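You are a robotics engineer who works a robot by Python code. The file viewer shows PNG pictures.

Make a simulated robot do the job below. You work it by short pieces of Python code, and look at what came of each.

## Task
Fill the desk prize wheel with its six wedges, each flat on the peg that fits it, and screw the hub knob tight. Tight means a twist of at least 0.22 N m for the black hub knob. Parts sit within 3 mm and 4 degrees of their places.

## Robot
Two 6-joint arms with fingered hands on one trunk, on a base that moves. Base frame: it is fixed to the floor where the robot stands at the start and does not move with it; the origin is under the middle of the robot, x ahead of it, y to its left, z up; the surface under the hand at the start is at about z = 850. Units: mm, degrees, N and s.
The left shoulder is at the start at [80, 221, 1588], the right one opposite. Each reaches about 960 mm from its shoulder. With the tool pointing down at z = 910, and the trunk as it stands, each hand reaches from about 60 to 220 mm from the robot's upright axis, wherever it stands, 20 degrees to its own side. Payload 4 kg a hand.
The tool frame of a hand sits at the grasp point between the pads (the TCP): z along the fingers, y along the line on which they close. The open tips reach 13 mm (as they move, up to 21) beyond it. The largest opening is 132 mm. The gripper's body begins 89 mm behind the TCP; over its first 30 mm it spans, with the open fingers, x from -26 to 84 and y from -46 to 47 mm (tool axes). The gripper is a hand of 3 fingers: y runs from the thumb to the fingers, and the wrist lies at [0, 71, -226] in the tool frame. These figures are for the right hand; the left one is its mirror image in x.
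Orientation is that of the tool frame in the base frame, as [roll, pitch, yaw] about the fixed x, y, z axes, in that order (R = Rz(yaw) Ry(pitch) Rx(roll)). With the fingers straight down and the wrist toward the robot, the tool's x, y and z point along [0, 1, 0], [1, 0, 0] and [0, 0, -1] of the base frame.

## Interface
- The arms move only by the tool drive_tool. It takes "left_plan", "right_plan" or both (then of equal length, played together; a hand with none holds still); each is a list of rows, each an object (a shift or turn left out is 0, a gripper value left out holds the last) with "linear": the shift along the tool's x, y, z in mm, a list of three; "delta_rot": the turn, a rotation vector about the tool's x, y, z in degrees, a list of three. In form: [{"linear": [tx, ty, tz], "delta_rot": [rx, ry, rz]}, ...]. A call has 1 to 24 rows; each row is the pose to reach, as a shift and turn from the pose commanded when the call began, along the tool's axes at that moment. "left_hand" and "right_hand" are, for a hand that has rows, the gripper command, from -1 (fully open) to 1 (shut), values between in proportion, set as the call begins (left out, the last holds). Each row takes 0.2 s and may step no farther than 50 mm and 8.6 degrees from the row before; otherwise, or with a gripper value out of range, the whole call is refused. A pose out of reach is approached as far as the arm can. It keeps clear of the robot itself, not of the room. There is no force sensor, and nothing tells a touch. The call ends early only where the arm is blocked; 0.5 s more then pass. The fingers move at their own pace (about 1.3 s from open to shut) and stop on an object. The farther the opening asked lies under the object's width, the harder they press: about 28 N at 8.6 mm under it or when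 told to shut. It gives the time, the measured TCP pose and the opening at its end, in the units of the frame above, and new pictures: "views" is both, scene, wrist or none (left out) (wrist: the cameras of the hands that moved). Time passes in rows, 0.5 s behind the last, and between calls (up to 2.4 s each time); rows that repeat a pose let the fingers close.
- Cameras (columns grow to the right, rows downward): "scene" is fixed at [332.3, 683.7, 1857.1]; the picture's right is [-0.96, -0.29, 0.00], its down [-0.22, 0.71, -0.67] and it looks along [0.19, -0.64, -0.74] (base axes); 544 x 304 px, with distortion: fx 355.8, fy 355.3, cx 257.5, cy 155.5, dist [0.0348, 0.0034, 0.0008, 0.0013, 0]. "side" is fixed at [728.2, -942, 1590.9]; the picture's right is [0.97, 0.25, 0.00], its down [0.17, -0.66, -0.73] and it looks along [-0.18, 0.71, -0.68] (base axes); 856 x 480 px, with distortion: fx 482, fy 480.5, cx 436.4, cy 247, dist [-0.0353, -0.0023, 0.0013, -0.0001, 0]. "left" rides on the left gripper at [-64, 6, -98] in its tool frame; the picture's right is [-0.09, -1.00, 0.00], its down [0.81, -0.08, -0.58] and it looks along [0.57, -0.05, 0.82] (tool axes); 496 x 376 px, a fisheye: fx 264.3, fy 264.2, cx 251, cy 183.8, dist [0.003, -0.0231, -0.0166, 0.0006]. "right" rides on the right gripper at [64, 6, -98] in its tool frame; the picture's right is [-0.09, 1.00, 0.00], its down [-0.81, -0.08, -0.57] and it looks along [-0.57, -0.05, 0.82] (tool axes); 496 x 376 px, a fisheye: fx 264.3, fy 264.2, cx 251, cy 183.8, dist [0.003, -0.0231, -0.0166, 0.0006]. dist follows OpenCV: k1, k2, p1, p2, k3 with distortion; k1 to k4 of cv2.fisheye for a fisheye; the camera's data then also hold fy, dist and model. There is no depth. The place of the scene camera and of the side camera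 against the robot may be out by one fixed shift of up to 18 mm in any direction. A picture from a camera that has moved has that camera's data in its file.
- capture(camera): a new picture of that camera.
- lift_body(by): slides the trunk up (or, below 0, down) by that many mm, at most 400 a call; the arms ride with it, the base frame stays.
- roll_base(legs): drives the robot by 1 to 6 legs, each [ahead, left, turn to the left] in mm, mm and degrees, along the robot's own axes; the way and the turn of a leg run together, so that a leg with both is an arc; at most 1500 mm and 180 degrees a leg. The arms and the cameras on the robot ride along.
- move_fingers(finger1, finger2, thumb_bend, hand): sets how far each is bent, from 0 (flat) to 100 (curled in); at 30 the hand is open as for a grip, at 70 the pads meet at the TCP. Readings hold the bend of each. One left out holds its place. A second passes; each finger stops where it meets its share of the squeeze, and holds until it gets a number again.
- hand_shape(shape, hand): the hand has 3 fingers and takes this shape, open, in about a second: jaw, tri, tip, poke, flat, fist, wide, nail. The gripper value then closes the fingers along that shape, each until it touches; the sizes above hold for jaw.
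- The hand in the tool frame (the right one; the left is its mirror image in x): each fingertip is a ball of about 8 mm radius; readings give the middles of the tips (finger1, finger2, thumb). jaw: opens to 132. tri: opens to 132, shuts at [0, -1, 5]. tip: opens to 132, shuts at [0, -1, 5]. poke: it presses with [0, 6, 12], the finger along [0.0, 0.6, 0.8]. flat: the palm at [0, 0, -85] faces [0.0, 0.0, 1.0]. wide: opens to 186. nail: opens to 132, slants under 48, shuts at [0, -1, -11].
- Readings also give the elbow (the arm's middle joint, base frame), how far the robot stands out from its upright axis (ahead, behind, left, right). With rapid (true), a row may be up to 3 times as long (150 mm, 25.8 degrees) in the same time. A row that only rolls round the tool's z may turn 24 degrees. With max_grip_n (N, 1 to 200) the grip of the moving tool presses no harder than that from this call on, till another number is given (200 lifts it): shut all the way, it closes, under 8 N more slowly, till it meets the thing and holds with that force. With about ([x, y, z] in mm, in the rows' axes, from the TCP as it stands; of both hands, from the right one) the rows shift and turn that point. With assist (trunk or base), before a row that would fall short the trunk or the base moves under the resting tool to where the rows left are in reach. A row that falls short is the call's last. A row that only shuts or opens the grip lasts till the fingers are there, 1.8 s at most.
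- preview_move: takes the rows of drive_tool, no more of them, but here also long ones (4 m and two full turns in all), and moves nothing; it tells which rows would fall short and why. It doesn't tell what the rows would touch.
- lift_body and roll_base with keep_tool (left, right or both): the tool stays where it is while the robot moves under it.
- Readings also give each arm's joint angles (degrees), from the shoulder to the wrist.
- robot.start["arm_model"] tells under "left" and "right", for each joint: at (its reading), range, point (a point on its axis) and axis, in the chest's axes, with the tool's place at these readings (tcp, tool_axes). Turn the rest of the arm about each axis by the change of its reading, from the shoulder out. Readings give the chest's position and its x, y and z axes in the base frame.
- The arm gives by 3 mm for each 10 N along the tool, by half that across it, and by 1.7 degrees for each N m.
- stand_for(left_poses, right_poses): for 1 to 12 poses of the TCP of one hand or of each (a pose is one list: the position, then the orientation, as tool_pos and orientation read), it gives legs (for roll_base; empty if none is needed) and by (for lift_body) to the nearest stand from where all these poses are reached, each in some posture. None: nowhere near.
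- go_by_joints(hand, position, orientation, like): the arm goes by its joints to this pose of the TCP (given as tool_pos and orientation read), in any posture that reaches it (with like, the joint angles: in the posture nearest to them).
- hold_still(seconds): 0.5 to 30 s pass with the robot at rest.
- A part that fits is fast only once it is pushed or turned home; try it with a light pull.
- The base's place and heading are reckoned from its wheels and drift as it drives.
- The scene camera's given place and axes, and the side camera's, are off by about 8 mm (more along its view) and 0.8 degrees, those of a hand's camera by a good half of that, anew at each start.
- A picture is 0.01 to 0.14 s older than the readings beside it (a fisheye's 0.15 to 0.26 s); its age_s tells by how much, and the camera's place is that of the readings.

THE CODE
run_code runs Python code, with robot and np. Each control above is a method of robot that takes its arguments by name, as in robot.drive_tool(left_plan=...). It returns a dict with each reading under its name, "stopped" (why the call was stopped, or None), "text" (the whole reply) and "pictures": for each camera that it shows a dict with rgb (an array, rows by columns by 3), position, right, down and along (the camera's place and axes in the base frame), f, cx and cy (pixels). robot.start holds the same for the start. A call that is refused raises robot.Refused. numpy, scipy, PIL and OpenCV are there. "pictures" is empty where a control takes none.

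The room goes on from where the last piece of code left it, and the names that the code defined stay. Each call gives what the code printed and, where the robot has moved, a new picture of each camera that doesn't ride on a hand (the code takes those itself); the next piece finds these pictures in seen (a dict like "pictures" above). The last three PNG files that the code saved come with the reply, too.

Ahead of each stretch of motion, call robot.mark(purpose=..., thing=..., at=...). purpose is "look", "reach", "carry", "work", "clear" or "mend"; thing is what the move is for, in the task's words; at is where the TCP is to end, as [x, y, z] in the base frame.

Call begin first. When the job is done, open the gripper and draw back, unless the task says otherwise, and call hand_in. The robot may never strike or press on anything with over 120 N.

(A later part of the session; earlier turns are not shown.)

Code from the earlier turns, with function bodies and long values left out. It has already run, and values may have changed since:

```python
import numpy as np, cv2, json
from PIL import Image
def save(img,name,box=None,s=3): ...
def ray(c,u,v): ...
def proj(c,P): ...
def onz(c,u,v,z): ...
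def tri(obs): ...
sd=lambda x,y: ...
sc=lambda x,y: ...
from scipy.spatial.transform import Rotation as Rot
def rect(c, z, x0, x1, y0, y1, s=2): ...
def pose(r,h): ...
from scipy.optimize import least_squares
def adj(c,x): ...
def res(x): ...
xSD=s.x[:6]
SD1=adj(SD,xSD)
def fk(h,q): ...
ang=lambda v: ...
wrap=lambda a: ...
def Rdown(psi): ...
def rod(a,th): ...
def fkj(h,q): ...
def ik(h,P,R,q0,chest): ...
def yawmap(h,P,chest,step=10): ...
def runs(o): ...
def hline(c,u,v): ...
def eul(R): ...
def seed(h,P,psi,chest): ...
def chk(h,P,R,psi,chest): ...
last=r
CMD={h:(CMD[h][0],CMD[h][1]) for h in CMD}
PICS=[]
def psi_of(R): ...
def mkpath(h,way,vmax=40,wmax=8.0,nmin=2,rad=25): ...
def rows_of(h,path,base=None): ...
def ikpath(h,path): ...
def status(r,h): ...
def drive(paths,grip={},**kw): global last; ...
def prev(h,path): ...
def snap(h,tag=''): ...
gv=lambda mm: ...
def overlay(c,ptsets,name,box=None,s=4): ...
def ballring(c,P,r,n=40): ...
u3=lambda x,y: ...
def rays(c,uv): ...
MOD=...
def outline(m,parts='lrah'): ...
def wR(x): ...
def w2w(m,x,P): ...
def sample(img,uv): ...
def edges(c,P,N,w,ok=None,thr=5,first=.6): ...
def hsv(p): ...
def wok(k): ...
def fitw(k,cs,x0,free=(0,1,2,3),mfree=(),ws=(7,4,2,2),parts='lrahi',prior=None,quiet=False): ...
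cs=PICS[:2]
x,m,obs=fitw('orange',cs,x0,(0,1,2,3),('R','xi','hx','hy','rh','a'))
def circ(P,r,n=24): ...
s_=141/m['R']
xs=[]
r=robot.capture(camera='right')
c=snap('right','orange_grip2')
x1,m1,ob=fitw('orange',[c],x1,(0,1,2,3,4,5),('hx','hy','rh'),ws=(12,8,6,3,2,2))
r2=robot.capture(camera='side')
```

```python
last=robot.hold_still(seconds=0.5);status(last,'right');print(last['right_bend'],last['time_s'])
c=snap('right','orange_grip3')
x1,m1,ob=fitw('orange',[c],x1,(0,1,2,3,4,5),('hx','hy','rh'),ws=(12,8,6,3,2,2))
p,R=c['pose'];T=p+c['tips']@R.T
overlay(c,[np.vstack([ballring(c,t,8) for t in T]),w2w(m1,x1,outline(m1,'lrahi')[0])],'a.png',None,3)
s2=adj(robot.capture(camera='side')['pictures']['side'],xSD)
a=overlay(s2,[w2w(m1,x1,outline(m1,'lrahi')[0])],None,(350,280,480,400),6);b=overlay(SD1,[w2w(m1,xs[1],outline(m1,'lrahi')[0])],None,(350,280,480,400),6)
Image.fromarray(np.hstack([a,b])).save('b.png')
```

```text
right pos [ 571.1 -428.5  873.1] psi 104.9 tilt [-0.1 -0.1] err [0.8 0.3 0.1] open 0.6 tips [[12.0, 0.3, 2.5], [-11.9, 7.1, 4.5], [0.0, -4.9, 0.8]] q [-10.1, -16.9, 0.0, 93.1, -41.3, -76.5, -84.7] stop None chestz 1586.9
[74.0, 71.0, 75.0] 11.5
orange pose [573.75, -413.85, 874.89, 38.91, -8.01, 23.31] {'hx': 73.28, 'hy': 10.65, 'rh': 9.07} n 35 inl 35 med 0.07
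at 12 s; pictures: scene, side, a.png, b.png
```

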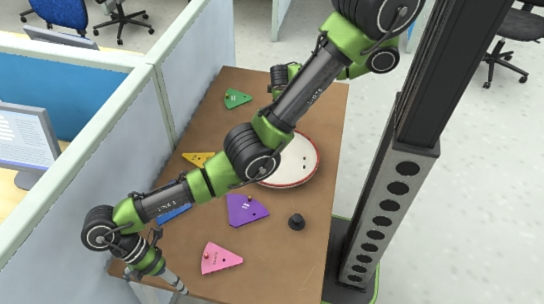

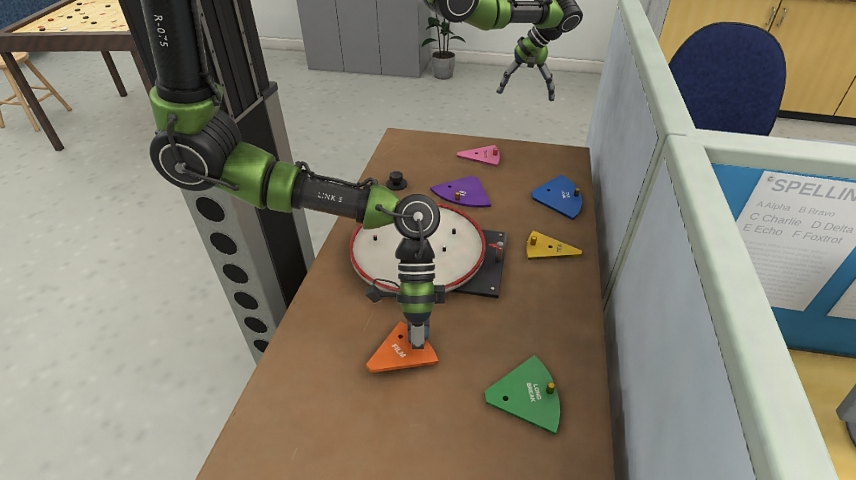

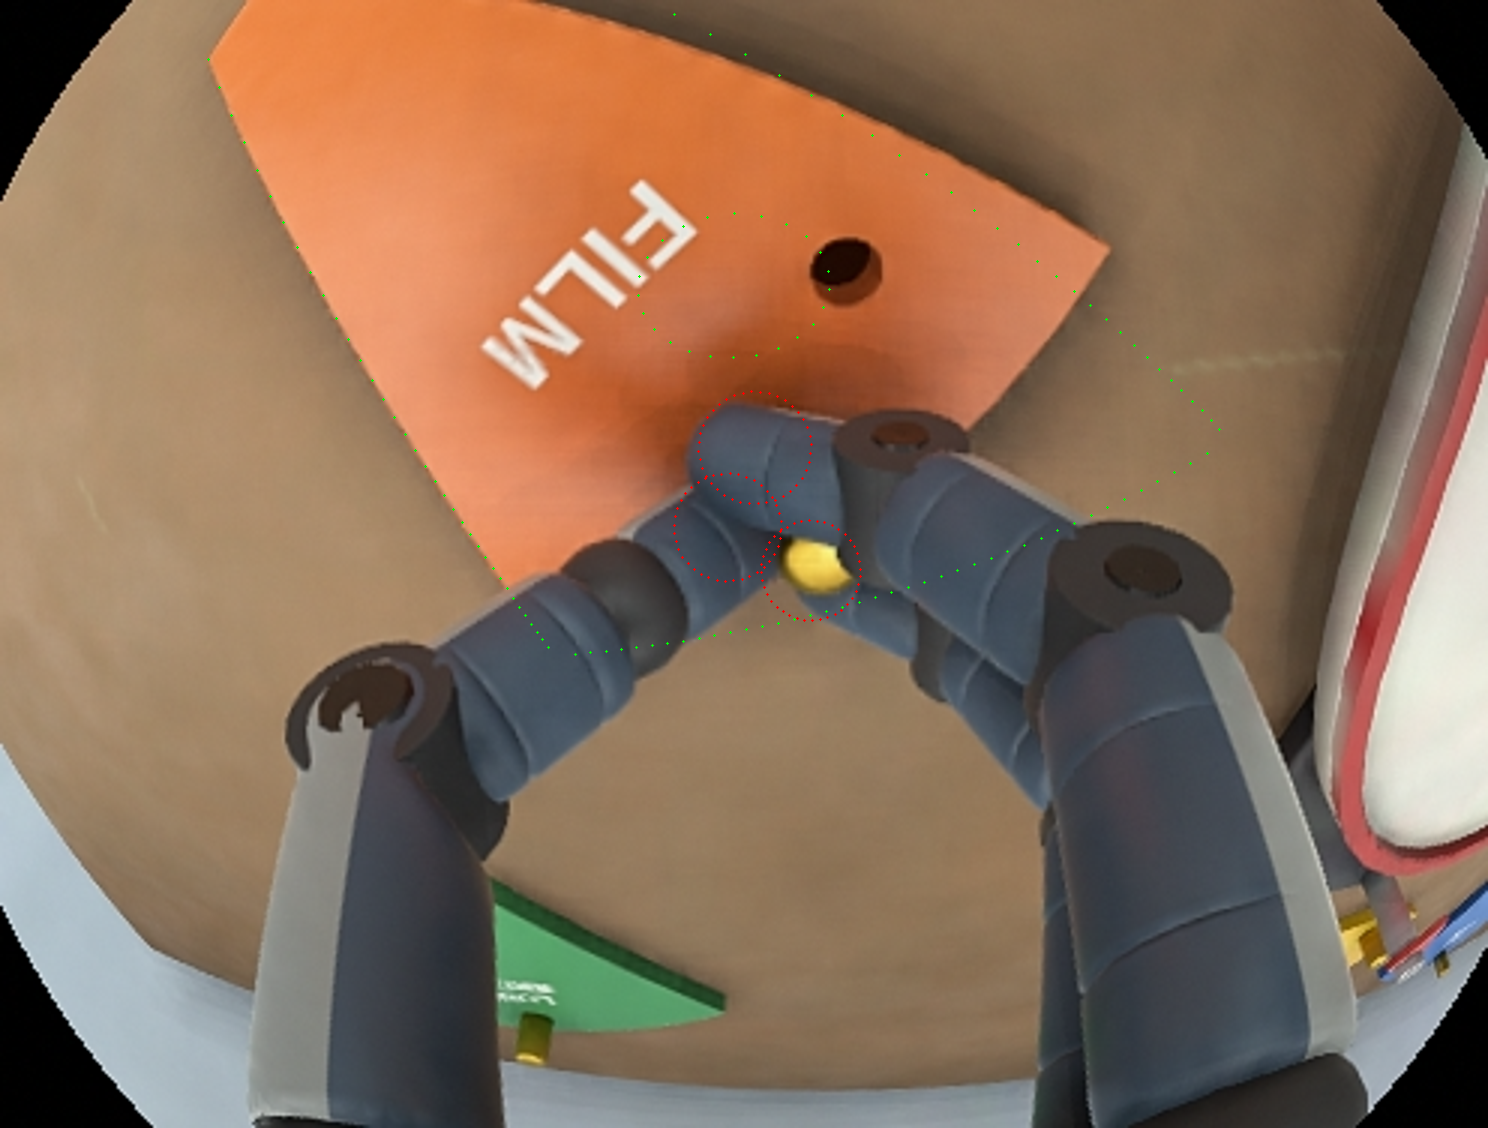

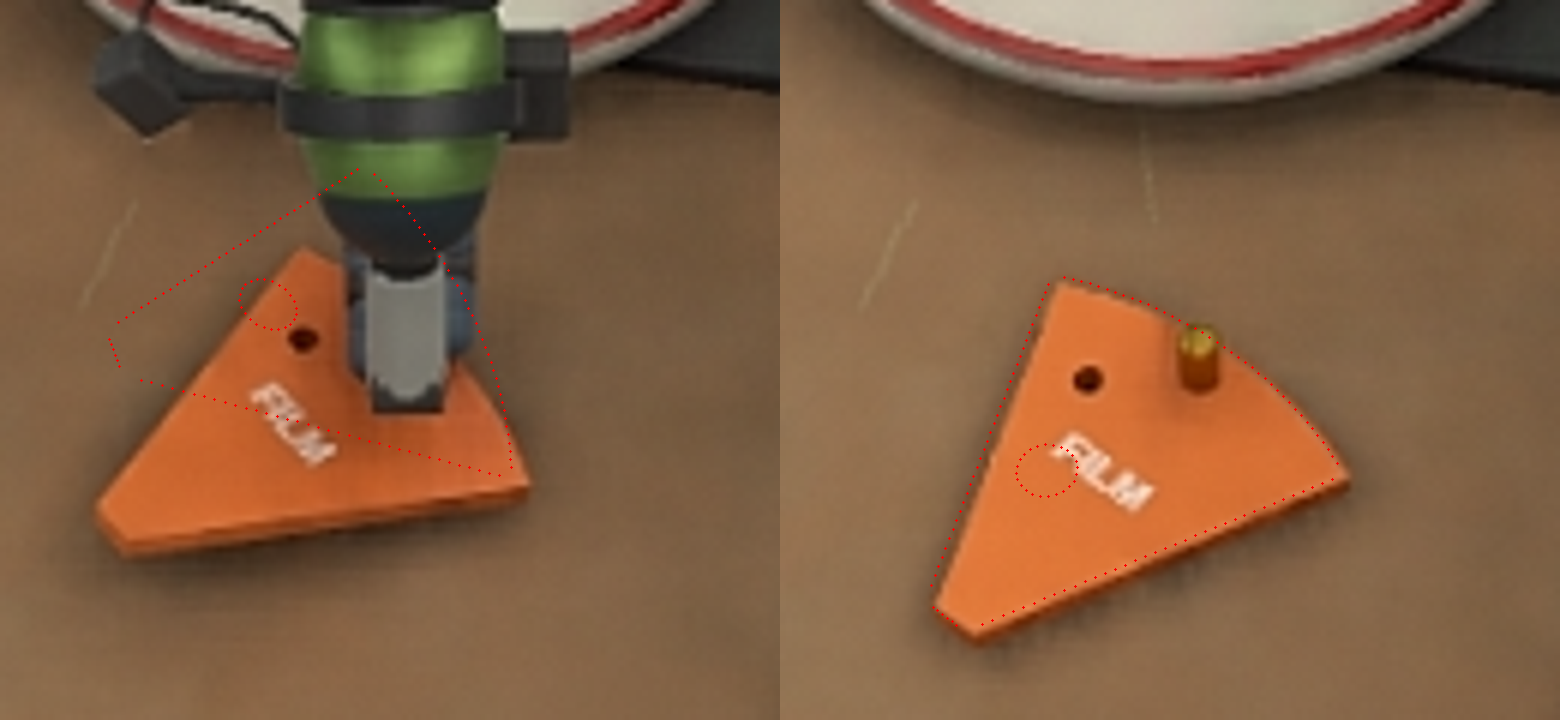

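```python
robot.mark(purpose='mend',thing='orange wedge',at=[570,-429,873])
last=robot.move_fingers(finger1=64,finger2=64,thumb_bend=64,hand='right');status(last,'right');print(last['right_bend'],last['time_s'])
c=snap('right','orange_rel');save(c['rgb'],'a.png',None,3)
```

```text
right pos [ 569.9 -428.2  876.2] psi 105.0 tilt [-0.  -0.2] err [-0.4  0.6  3.2] open 31.8 tips [[12.3, 23.7, 7.0], [-12.2, 27.3, 6.2], [-0.8, -22.0, 3.7]] q [-10.2, -16.8, 0.0, 93.2, -41.4, -76.6, -84.8] stop None chestz 1587.0
[60.0, 58.0, 62.0] 12.6
at 13 s; pictures: scene, side, a.png
```

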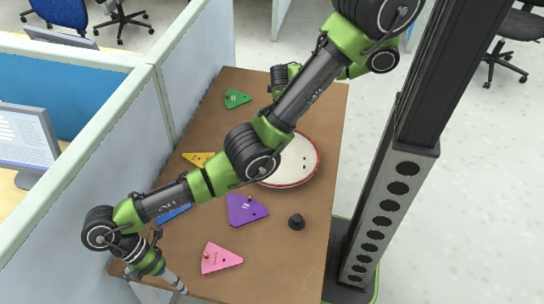

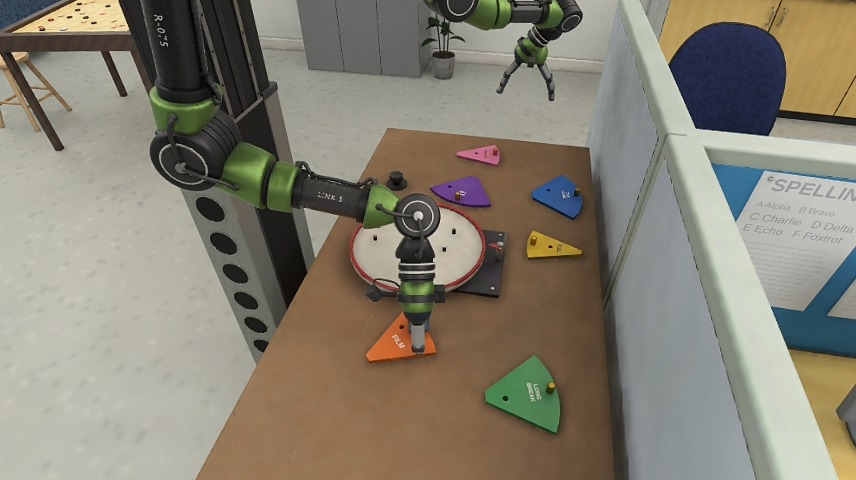

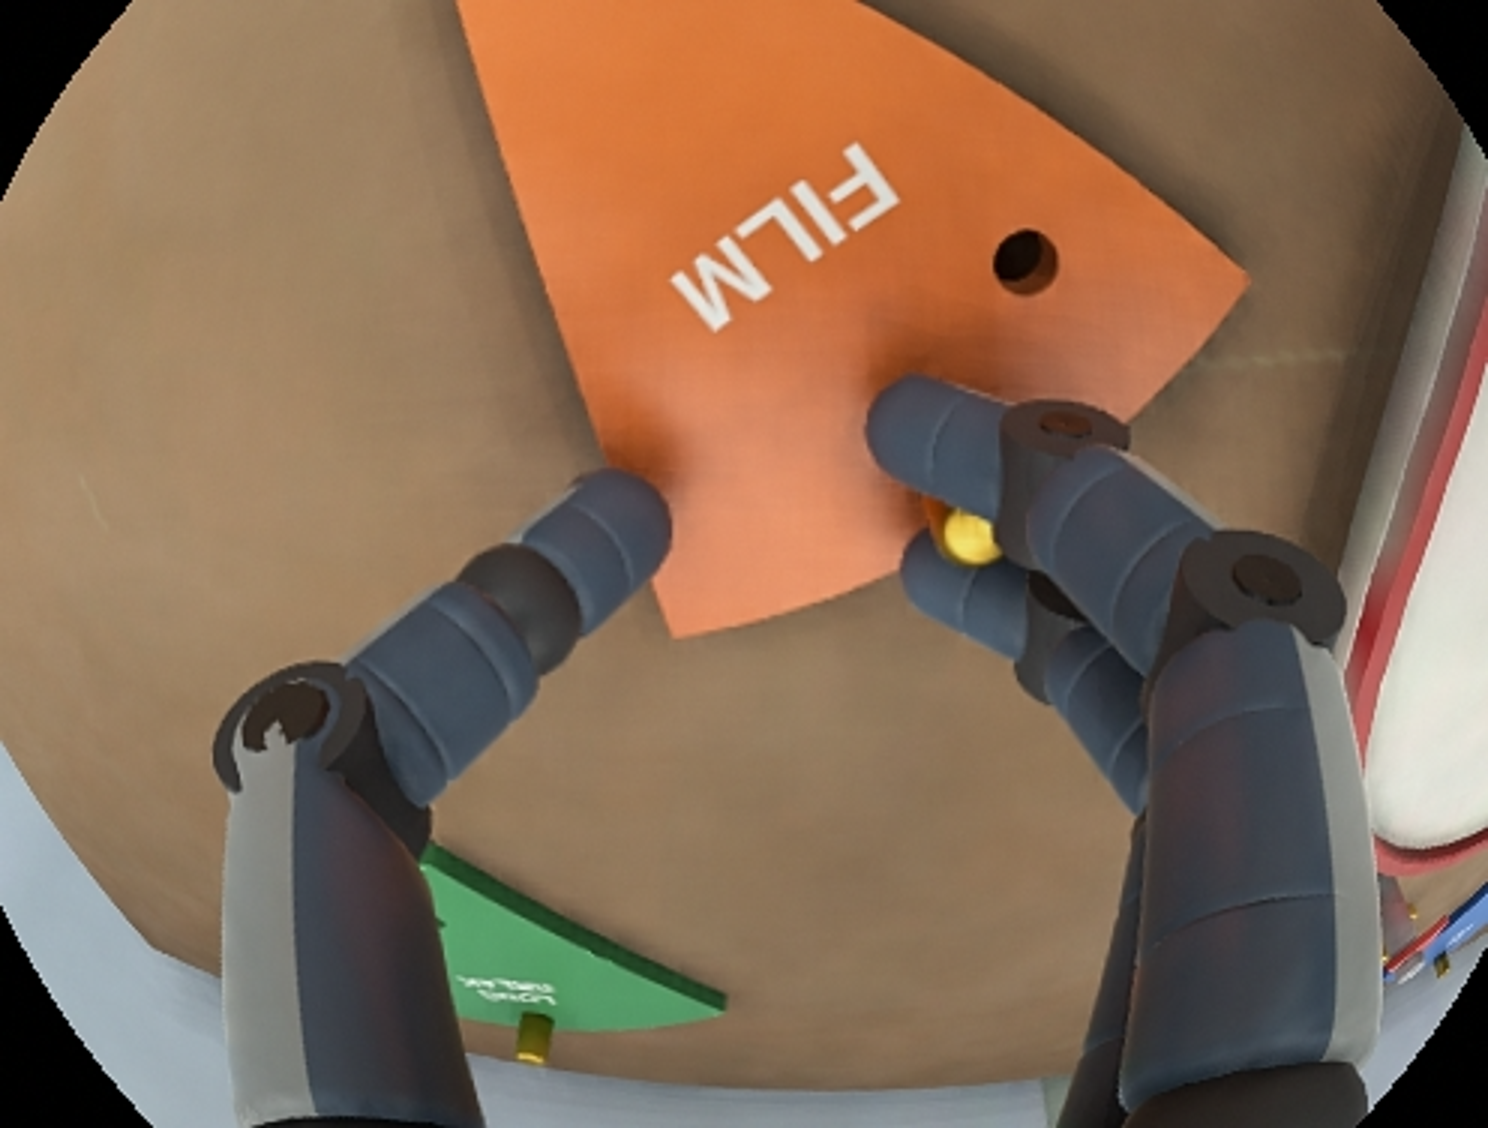

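```python
def corners(m):
    a=np.radians(m['a']);e=m['g']/np.sin(a);w=m['xi']*np.tan(a)-m['g']/np.cos(a);ao=a-m['g']/m['R']
    return {'ol':[m['R']*np.cos(ao),m['R']*np.sin(ao),0],'or':[m['R']*np.cos(ao),-m['R']*np.sin(ao),0],'il':[m['xi'],w,0],'ir':[m['xi'],-w,0],'h':[m['hx'],m['hy'],0],'st':[m['sx'],0,18]}
def pnp(k,obs,x0,free=(0,1,2,3,4,5)):
    m=MOD[k];cs_=corners(m);free=list(free);x=np.array(x0,float)
    def f(v):
        xx=x.copy();xx[free]=v;return np.concatenate([proj(c,w2w(m,xx,cs_[n]))[0]-uv for c,n,uv in obs])
    s=least_squares(f,x[free]);x[free]=s.x;print('pnp',x,'res',s.fun);return x
s2=adj(seen['side'],xSD)
x1=pnp('orange',[(c,'ol',u3(1249,278)),(c,'or',u3(674,638)),(c,'h',u3(1025,263)),(c,'st',u3(972,538))],[565,-400,865,45,0,0])
x1,m1,ob=fitw('orange',[c],x1,(0,1,2,3,4,5),(),ws=(6,3,2,2))
print(w2w(m1,x1,list(corners(m1).values())))
a=overlay(s2,[w2w(m1,x1,outline(m1,'lrahi')[0])],'b.png',(350,280,480,400),6)
print(c['position'],c['age_s'])
```

```text
pnp [ 561.8 -399.9  864.2   48.5   -0.9    3.1] res [ 0.8 -0.4 -0.6 -0.1 -1.   1.4  0.8 -0.8]
orange pose [561.65, -399.23, 863.73, 47.66, 0.62, 0.11] {} n 96 inl 92 med 0.14
[[ 518.2 -359.5  864.2]
 [ 605.2 -438.8  863.2]
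 [ 482.2 -474.8  863.1]
 [ 493.7 -485.3  862.9]
 [ 527.5 -397.8  863.8]
 [ 561.7 -399.4  881.7]]
[ 508.9 -439.7  972.1] 0.224
at 13 s; pictures: b.png
```

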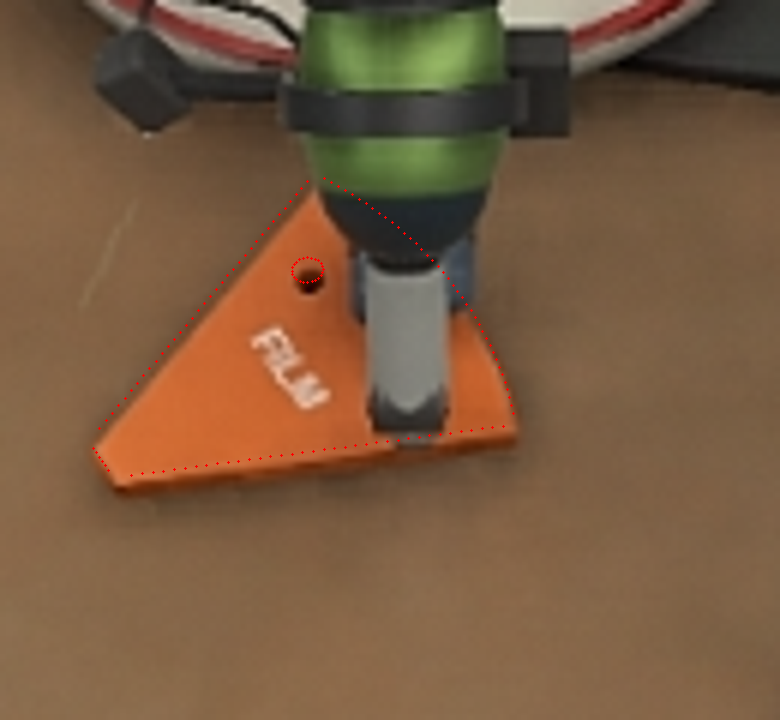

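```python
drive({'right':mkpath('right',[(CMD['right'][0]+[0,0,3.5],Rdown(105))],vmax=15,nmin=1)[-1:]})
last=robot.move_fingers(finger2=44,hand='right');status(last,'right');print(last['right_bend'],last['time_s'])
c=snap('right','orange_rel2');save(c['rgb'],'a.png',None,3)
```

```text
right pos [ 570.  -428.5  876.5] psi 104.9 tilt [-0.1 -0.2] err [-0.3  0.3 -0. ] open 33.7 tips [[11.9, 26.1, 7.7], [-11.2, 25.9, 6.0], [-0.8, -22.0, 3.7]] q [-10.3, -17.1, 0.0, 93.8, -41.3, -77.1, -85.0] stop None chestz 1586.9
right pos [ 570.4 -428.6  876.7] psi 104.9 tilt [-0.  -0.2] err [0.1 0.2 0.2] open 35.5 tips [[12.4, 29.1, 8.6], [-11.8, 53.0, 5.5], [0.4, -19.9, 4.1]] q [-10.2, -17.1, 0.0, 93.8, -41.3, -76.9, -85.1] stop None chestz 1586.9
[56.0, 43.0, 64.0] 14.7
at 15 s; pictures: scene, side, a.png
```

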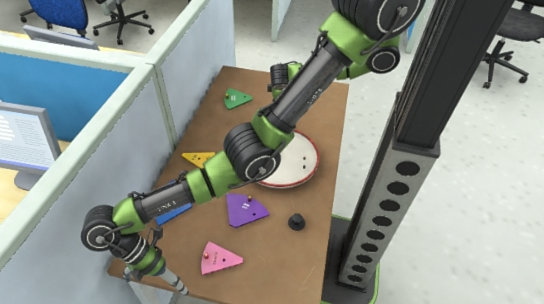

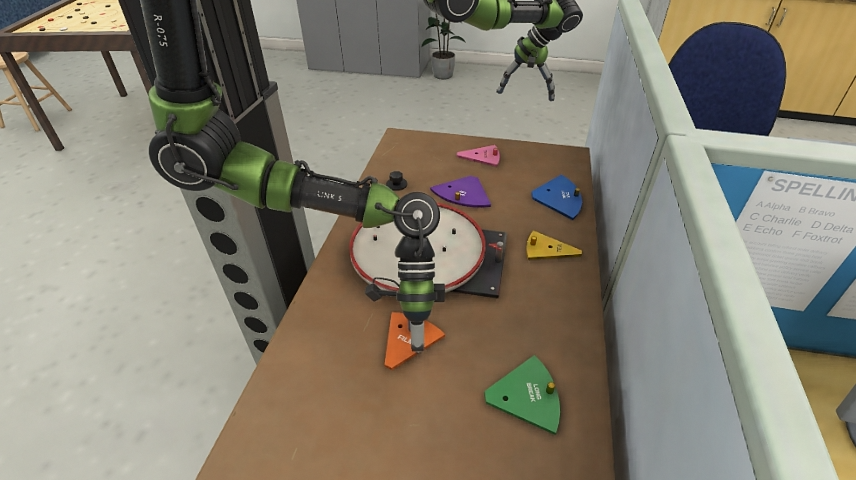

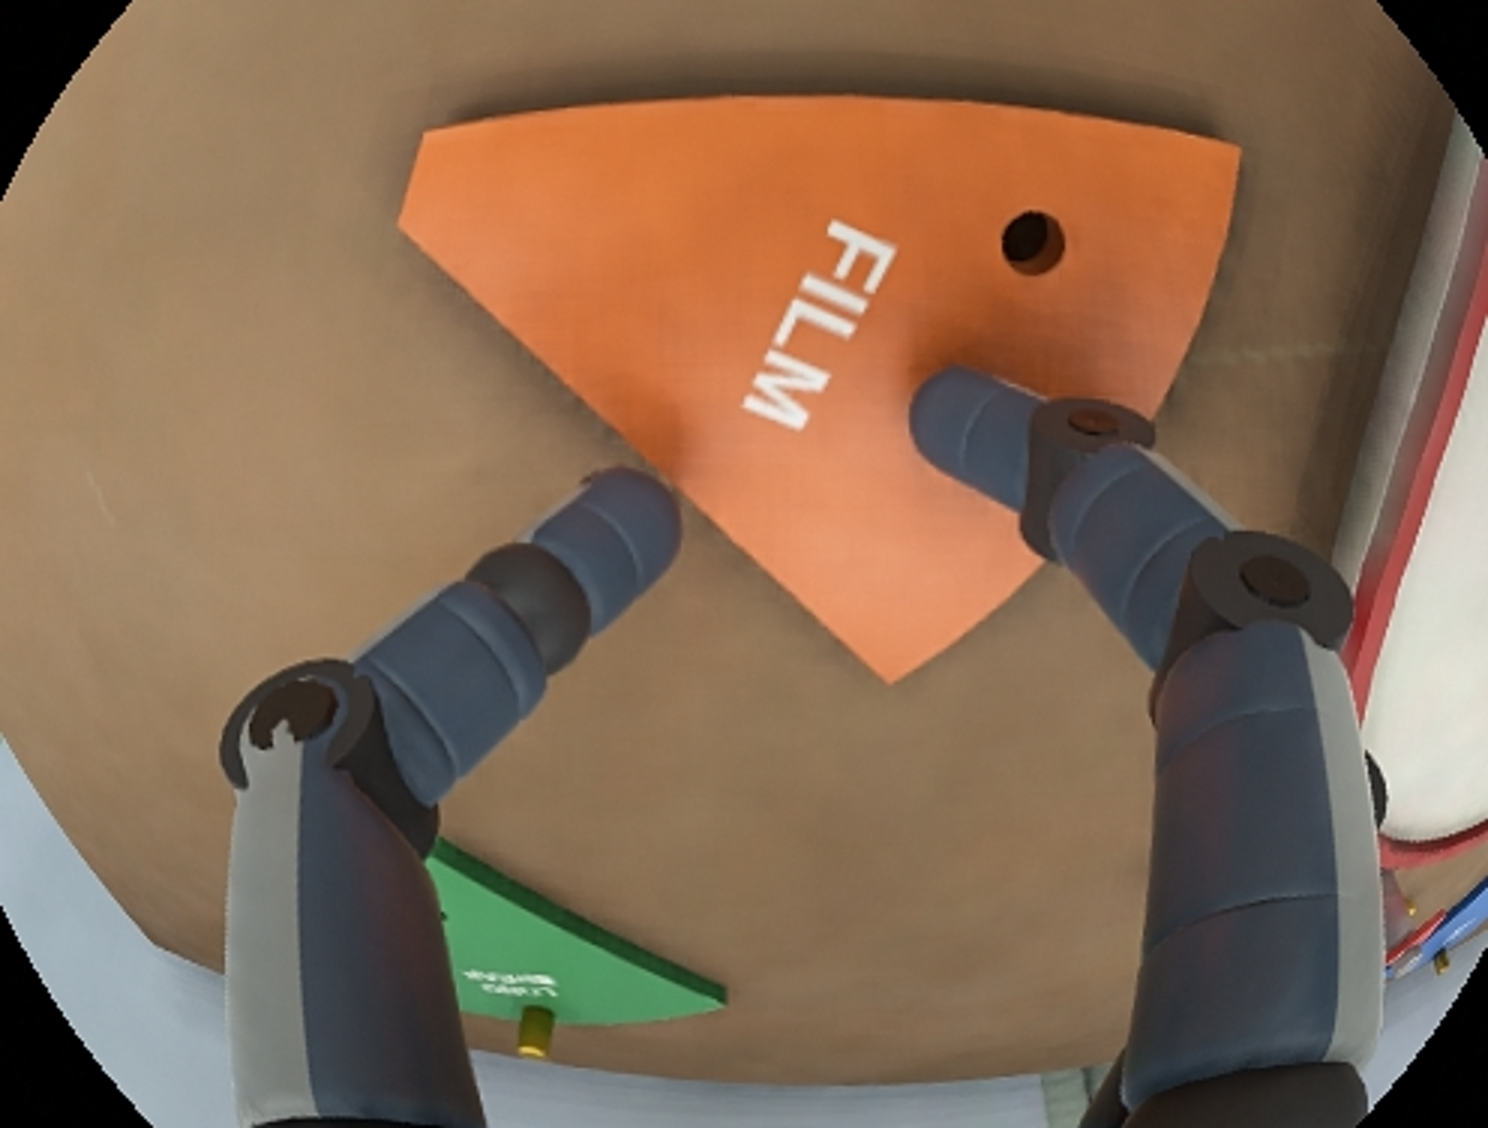

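```python
x1=pnp('orange',[(c,'ol',u3(1240,148)),(c,'or',u3(890,685)),(c,'h',u3(1033,243)),(c,'il',u3(425,131)),(c,'ir',u3(398,225))],[565,-400,861,70,0,0])
x1,m1,ob=fitw('orange',[c],x1,(0,1,2,3,4,5),(),ws=(6,3,2,2))
p,R=CMD['right'];print('stud in tool',R.T@(x1[:3]-p),c['position'])
s2=adj(seen['side'],xSD)
a=overlay(s2,[w2w(m1,x1,outline(m1,'lrahi')[0])],'b.png',(350,280,480,400),6)
```

```text
pnp [ 554.7 -381.4  864.8   75.9    0.5   -0. ] res [-0.  -0.6 -0.4 -0.   0.2  0.5  0.2 -0.4  0.1  0.5]
orange pose [554.58, -381.52, 864.89, 75.97, 0.67, 0.16] {} n 129 inl 129 med 0.09
stud in tool [ 2.9 49.7 11.6] [ 507.8 -439.8  975.9]
at 15 s; pictures: b.png
```

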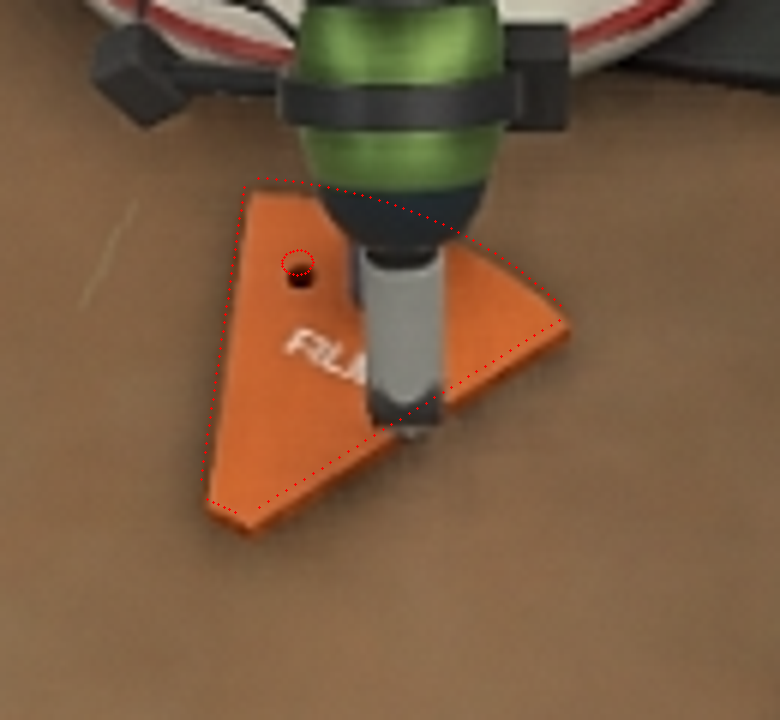

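```python
CAL={'right':np.zeros(6),'left':np.zeros(6)}
def camR(c):
    h=c['h'];s=1 if h=='right' else -1
    Cn=np.array([[-0.0933*s,0.9956*s,0.0],[-0.8152*s,-0.0758,-0.5743],[-0.5717*s,-0.0546,0.8187]]) if h=='right' else np.array([[-0.0933,-0.9956,0.0],[0.8152,-0.0758,-0.5743],[0.5717,-0.0546,0.8187]])
    Cw=np.array([c['right'],c['down'],c['along']]);U,_,Vt=np.linalg.svd(Cw.T@Cn);return U@Vt
def cal(c):
    R=camR(c);x=CAL[c['h']];return adj(c,np.r_[R@x[:3],R@x[3:]])
def tool_from_cam(c):
    R=camR(c);s=1 if c['h']=='right' else -1;return c['position']-R@np.array([63.8*s,5.9,-97.7]),R
R105=Rdown(105);CAL['right'][3:]=R105.T@np.array([-.75,-.25,0])
byt={c_['tag']:c_ for c_ in PICS}
for tag,x0 in(('orange_hi',[570.5,-426,863,64.6,0,0]),('orange_lo',[569.6,-425.7,861,64.6,0,0]),('orange_grip',[570.1,-425.9,863,64.7,0,0]),('orange_rel',[561.65,-399.23,863.7,47.7,0,0]),('orange_rel2',[554.6,-381.5,864.9,76,0,0])):
    c_=byt[tag];xx,_,_=fitw('orange',[cal(c_)],x0,(0,1,2,3,4,5),(),ws=(8,6,3,2,2));p,R=tool_from_cam(c_);print(tag,'tool',p,'stud in tool',(R.T@(xx[:3]-p)).round(2).tolist())
```

```text
orange pose [571.43, -428.69, 862.88, 64.59, 0.0, 0.09] {} n 142 inl 142 med 0.08
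orange_hi tool [ 573.8 -426.2  965.6] stud in tool [2.74, -1.35, 102.74]
orange pose [570.23, -427.44, 861.0, 64.61, -0.05, 0.02] {} n 125 inl 125 med 0.07
orange_lo tool [ 571.7 -426.5  899.8] stud in tool [1.5, -0.46, 38.79]
orange pose [570.25, -427.54, 863.79, 64.99, 0.09, 0.04] {} n 108 inl 94 med 0.15
orange_grip tool [ 571.2 -429.2  873.4] stud in tool [0.49, 1.93, 9.58]
orange pose [562.12, -400.65, 863.44, 47.66, -0.13, -0.14] {} n 96 inl 92 med 0.14
orange_rel tool [ 571.9 -429.2  874.3] stud in tool [2.01, 30.15, 10.73]
orange pose [555.06, -382.98, 864.34, 75.97, -0.08, -0.09] {} n 129 inl 129 med 0.09
orange_rel2 tool [ 570.9 -429.4  878.2] stud in tool [3.39, 48.99, 13.66]
at 15 s; pictures: none, as the robot has not moved
```

```python
CAL['right'][:3]=[-2.0,0,0]
xx,_,_=fitw('orange',[cal(byt['orange_rel2'])],xx,(0,1,2,3),(),ws=(8,6,3,2,2))
p,R=tool_from_cam(byt['orange_rel2']);S=CMD['right'][0]+CMD['right'][1]@(R.T@(xx[:3]-p));print(S)
psi=116;Rg=Rdown(psi);G=S-Rg[:,1]*2.5;G[2]=875
robot.mark(purpose='mend',thing='orange wedge',at=G.round(0).tolist())
drive({'right':mkpath('right',[(CMD['right'][0]+[0,0,25],Rdown(105))],vmax=25)})
drive({'right':mkpath('right',[([G[0],G[1],899],Rg)],vmax=30)},{'right':gv(30)})
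c=snap('right','orange_lo2');save(c['rgb'],'a.png',None,3)
xx,_,_=fitw('orange',[cal(c)],xx,(0,1,2,3,4,5),(),ws=(8,6,3,2,2));p,R=tool_from_cam(c);print('tool',p,'stud in tool',(R.T@(xx[:3]-p)).round(2).tolist())
```

```text
orange pose [556.99, -382.46, 864.34, 75.97, -0.08, -0.09] {} n 129 inl 129 med 0.09
[ 556.3 -381.8  862.8]
right pos [ 570.3 -429.1  900.7] psi 104.9 tilt [-0.  -0.2] err [ 0.  -0.3 -0.8] open 35.1 tips [[12.4, 29.1, 8.6], [-12.2, 50.4, 4.1], [-1.4, -19.5, 4.0]] q [-10.1, -18.1, 0.0, 99.0, -40.7, -80.0, -87.8] stop None chestz 1586.9
right pos [ 557.2 -385.3  899. ] psi 115.8 tilt [-0.2 -0.2] err [-0.2 -1.2 -0. ] open 30.4 tips [[11.7, 22.6, 6.2], [-11.9, 24.1, 4.5], [0.1, -24.7, 3.5]] q [-20.6, -20.3, 0.0, 100.2, -40.8, -78.9, -87.6] stop None chestz 1586.9
orange pose [556.47, -381.69, 864.14, 76.21, 0.07, 0.07] {} n 124 inl 123 med 0.08
tool [ 558.2 -384.2  900.3] stud in tool [0.33, 3.04, 36.12]
at 17 s; pictures: scene, side, a.png
```

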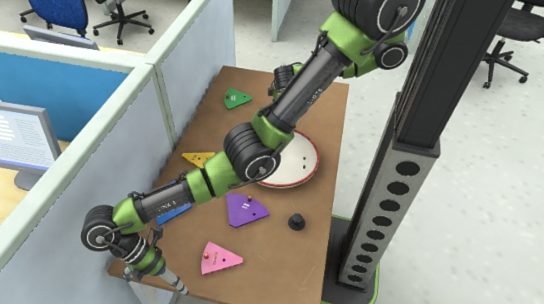

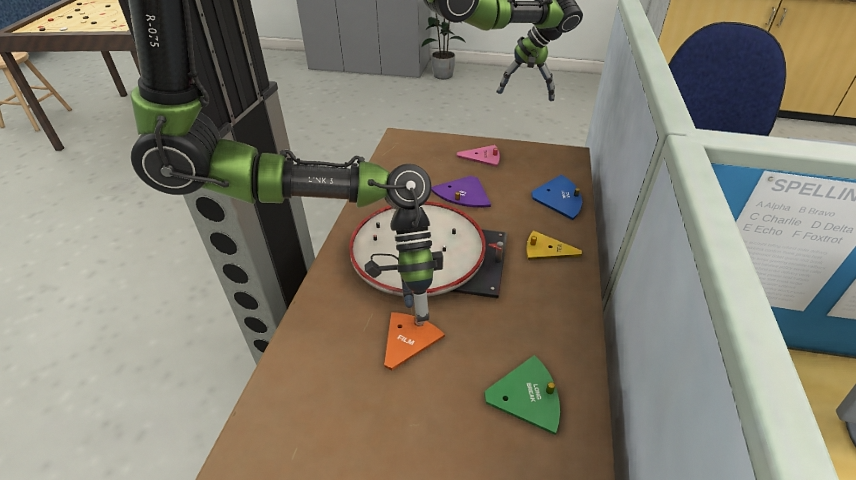

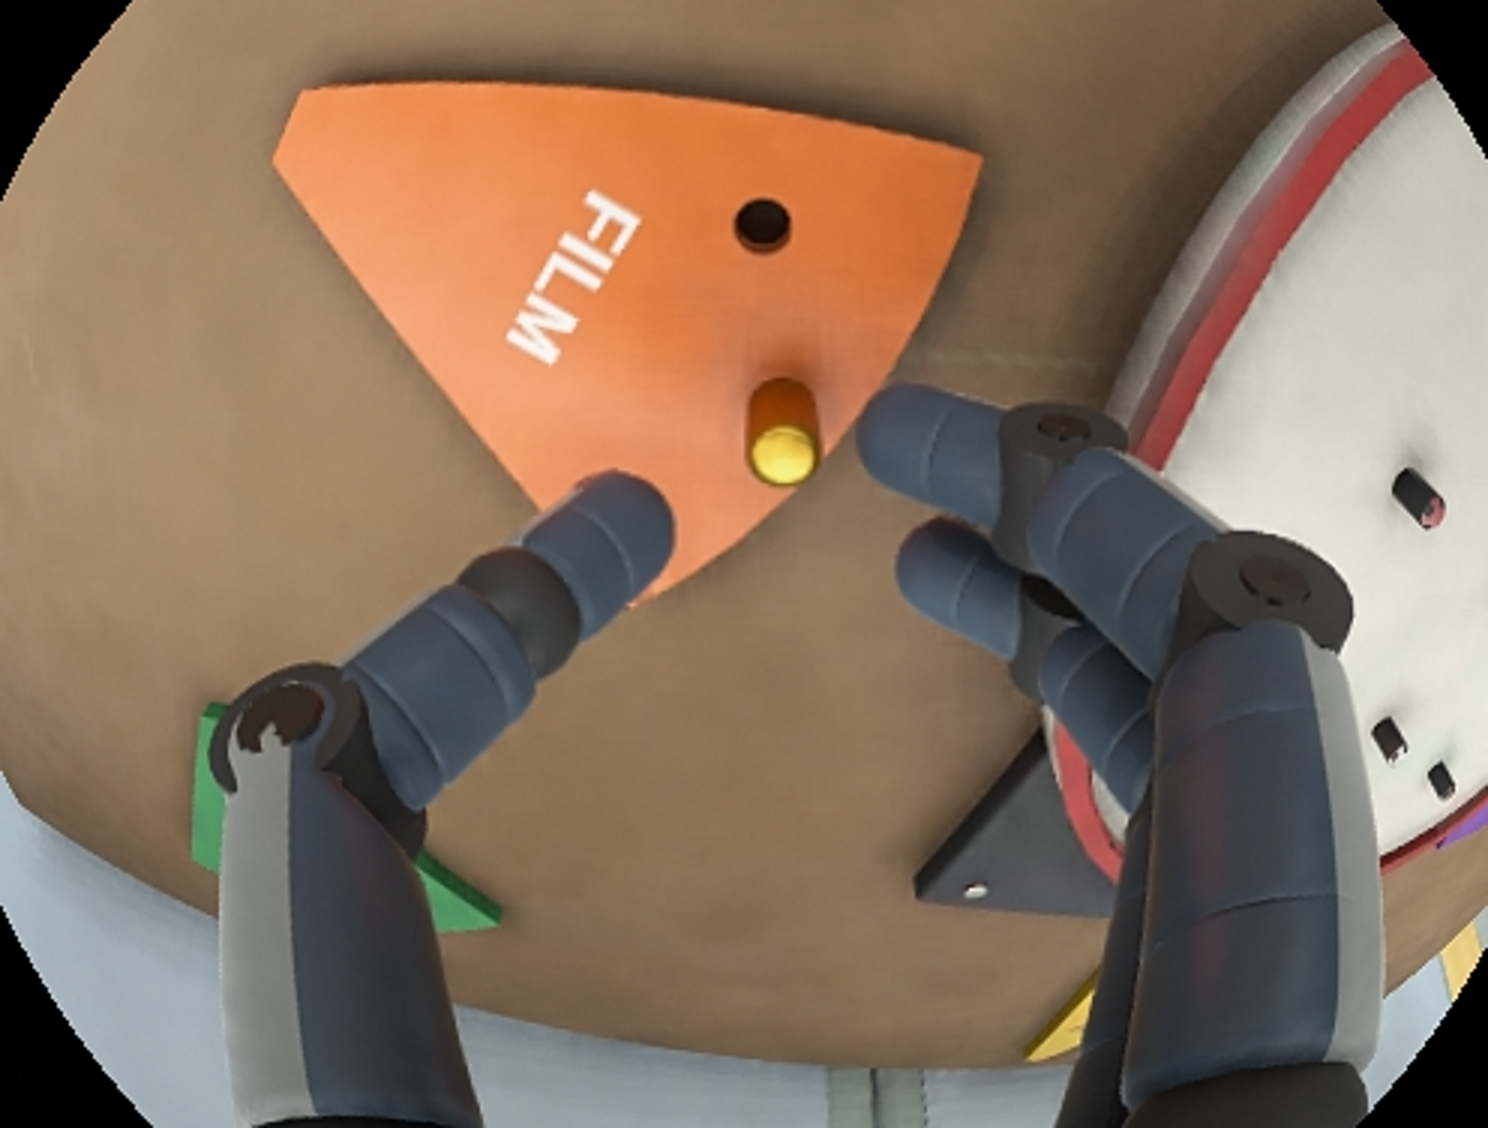

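```python
p,R=CMD['right']
drive({'right':mkpath('right',[(p+R@[0.3,0.3,24],R)],vmax=15)})
drive({'right':[CMD['right']]*5},{'right':gv(2.5)},max_grip_n=10);print(last['right_bend'],last['time_s'])
c=snap('right','orange_grip4');save(c['rgb'],'a.png',None,3)
xx,_,_=fitw('orange',[cal(c)],xx,(0,1,2,3,4,5),(),ws=(8,6,3,2,2));p,R=tool_from_cam(c);print('tool',p,'stud in tool',(R.T@(xx[:3]-p)).round(2).tolist())
```

```text
right pos [ 556.9 -384.6  873.6] psi 115.8 tilt [-0.3 -0.1] err [-0.1 -0.7 -1.4] open 30.6 tips [[11.7, 22.6, 6.2], [-12.4, 23.1, 4.7], [0.1, -24.7, 3.5]] q [-20.7, -19.0, 0.0, 94.9, -41.3, -76.0, -84.8] stop None chestz 1586.9
right pos [ 557.1 -384.6  873.5] psi 115.8 tilt [-0.3 -0.1] err [ 0.1 -0.7 -1.5] open 3.0 tips [[12.2, 7.6, 5.2], [-12.2, 6.3, 4.3], [-0.1, -11.1, 3.3]] q [-20.6, -19.0, 0.0, 94.9, -41.3, -75.9, -84.8] stop None chestz 1586.9
[70.0, 71.0, 68.0] 21.0
orange pose [556.42, -382.3, 863.74, 76.24, 0.05, -0.29] {} n 102 inl 98 med 0.10
tool [ 558.  -383.9  874.3] stud in tool [0.72, 2.11, 10.55]
at 21 s; pictures: scene, side, a.png
```

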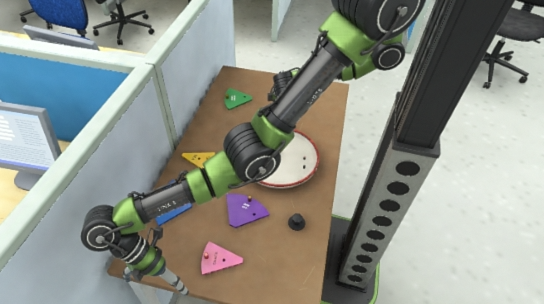

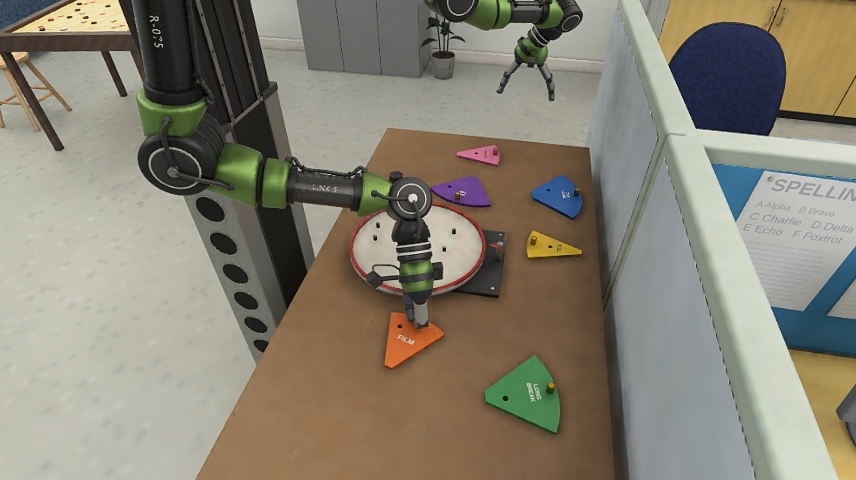

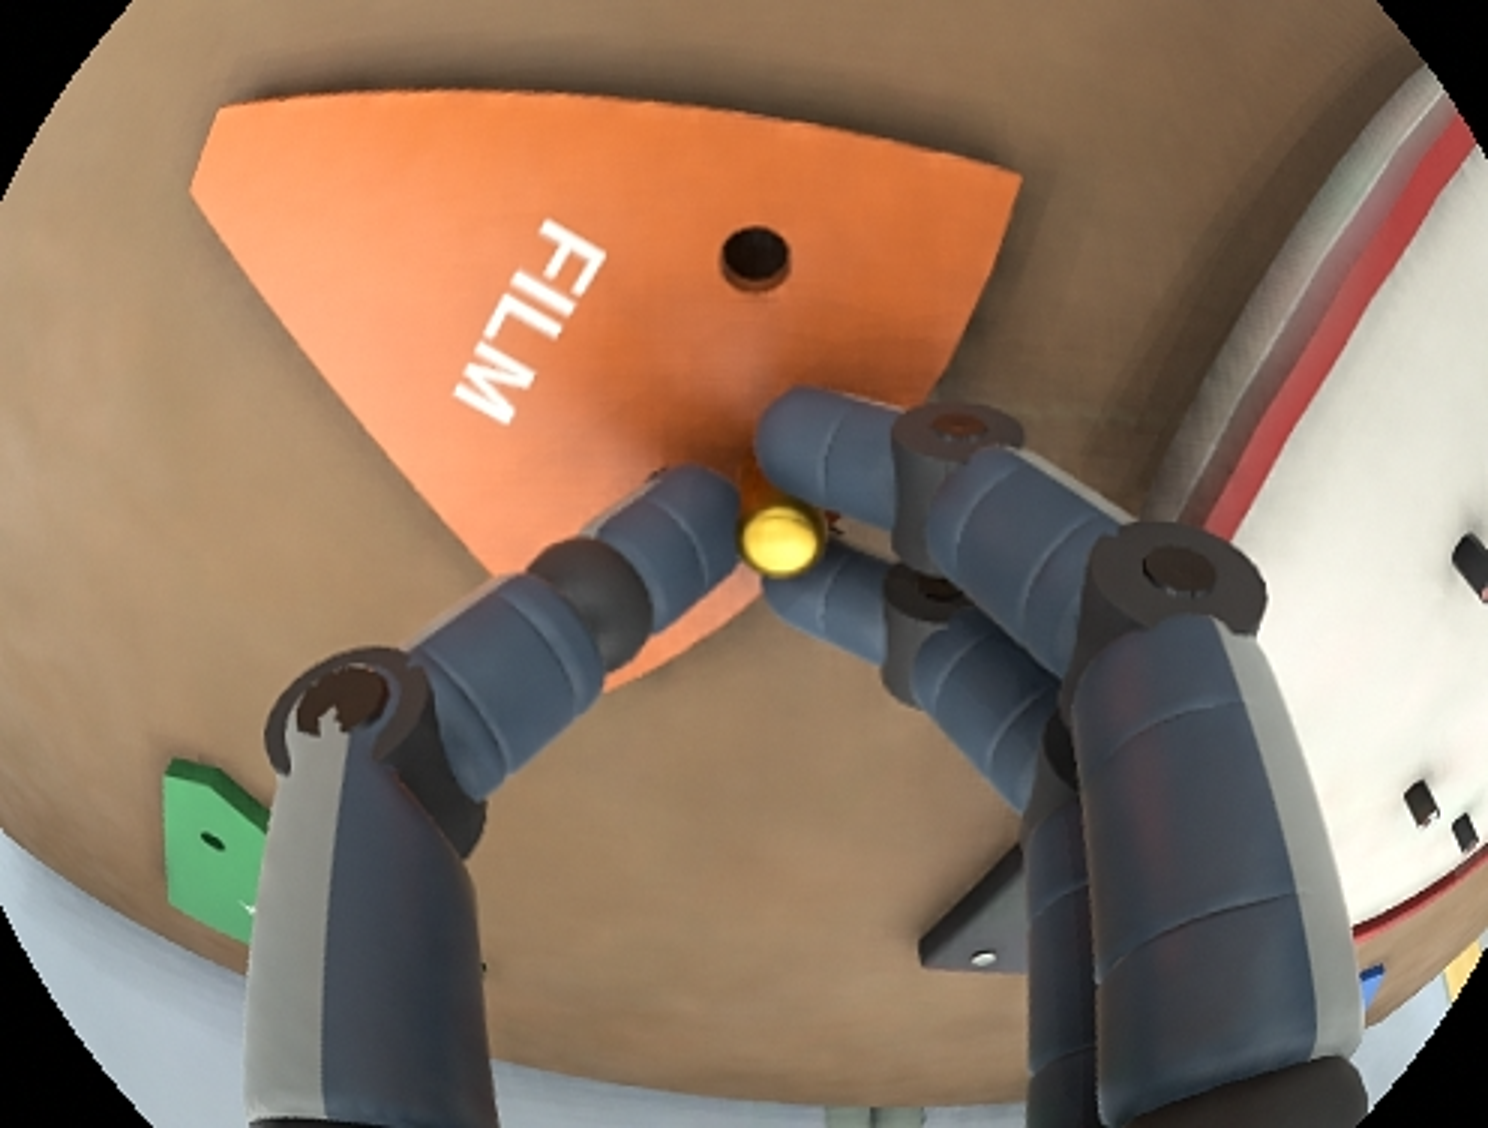

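```python
def inhand(k,c,T):
    """T=(stud foot in tool, wedge axes in tool) guess -> refit"""
    p,R=tool_from_cam(c);Rw=R@T[1];S=p+R@T[0]
    yaw=ang(Rw[:2,0]);rv=np.degrees(Rot.from_matrix(Rw@Rot.from_rotvec([0,0,np.radians(yaw)]).as_matrix().T).as_rotvec())
    return np.r_[S,yaw,rv[:2]]
def toT(c,x):
    p,R=tool_from_cam(c);return R.T@(x[:3]-p),R.T@wR(x)
def meas(k,c,T,ws=(10,7,4,2,2),mfree=()):
    x,m,ob=fitw(k,[cal(c)],inhand(k,c,T),(0,1,2,3,4,5),mfree,ws=ws);T=toT(c,x)
    nz=wR(x)[:,2];Rw=wR(x)
    print('  in tool',T[0].round(2).tolist(),'yaw in tool %.2f'%ang(T[1][:2,0]),'slope along mid (deg, + = apex low) %.2f, across %.2f'%(np.degrees(Rw[2,0]),np.degrees(Rw[2,1])))
    return x,T,m,ob
TG=toT(c,xx)
robot.mark(purpose='carry',thing='orange wedge',at=[396,-119,903])
p,R=CMD['right']
drive({'right':mkpath('right',[(p+[0,0,20],R)],vmax=10)});print(last['right_bend'])
c=snap('right','orange_lift');save(c['rgb'],'a.png',None,3)
xx,TG,_,_=meas('orange',c,TG)
```

```text
right pos [ 556.9 -383.9  894.9] psi 115.8 tilt [-0.3 -0.1] err [-0.1  0.  -0.1] open 2.8 tips [[12.2, 7.6, 5.2], [-12.3, 5.0, 4.0], [-0.7, -9.5, 3.3]] q [-20.8, -20.1, 0.0, 99.2, -40.8, -78.4, -86.8] stop None chestz 1586.9
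[70.0, 71.0, 68.0]
orange pose [555.93, -380.9, 883.44, 77.3, 1.6, -3.07] {} n 110 inl 110 med 0.10
  in tool [0.07, 2.57, 10.44] yaw in tool 128.57 slope along mid (deg, + = apex low) 2.24, across -2.64
at 22 s; pictures: scene, side, a.png
```

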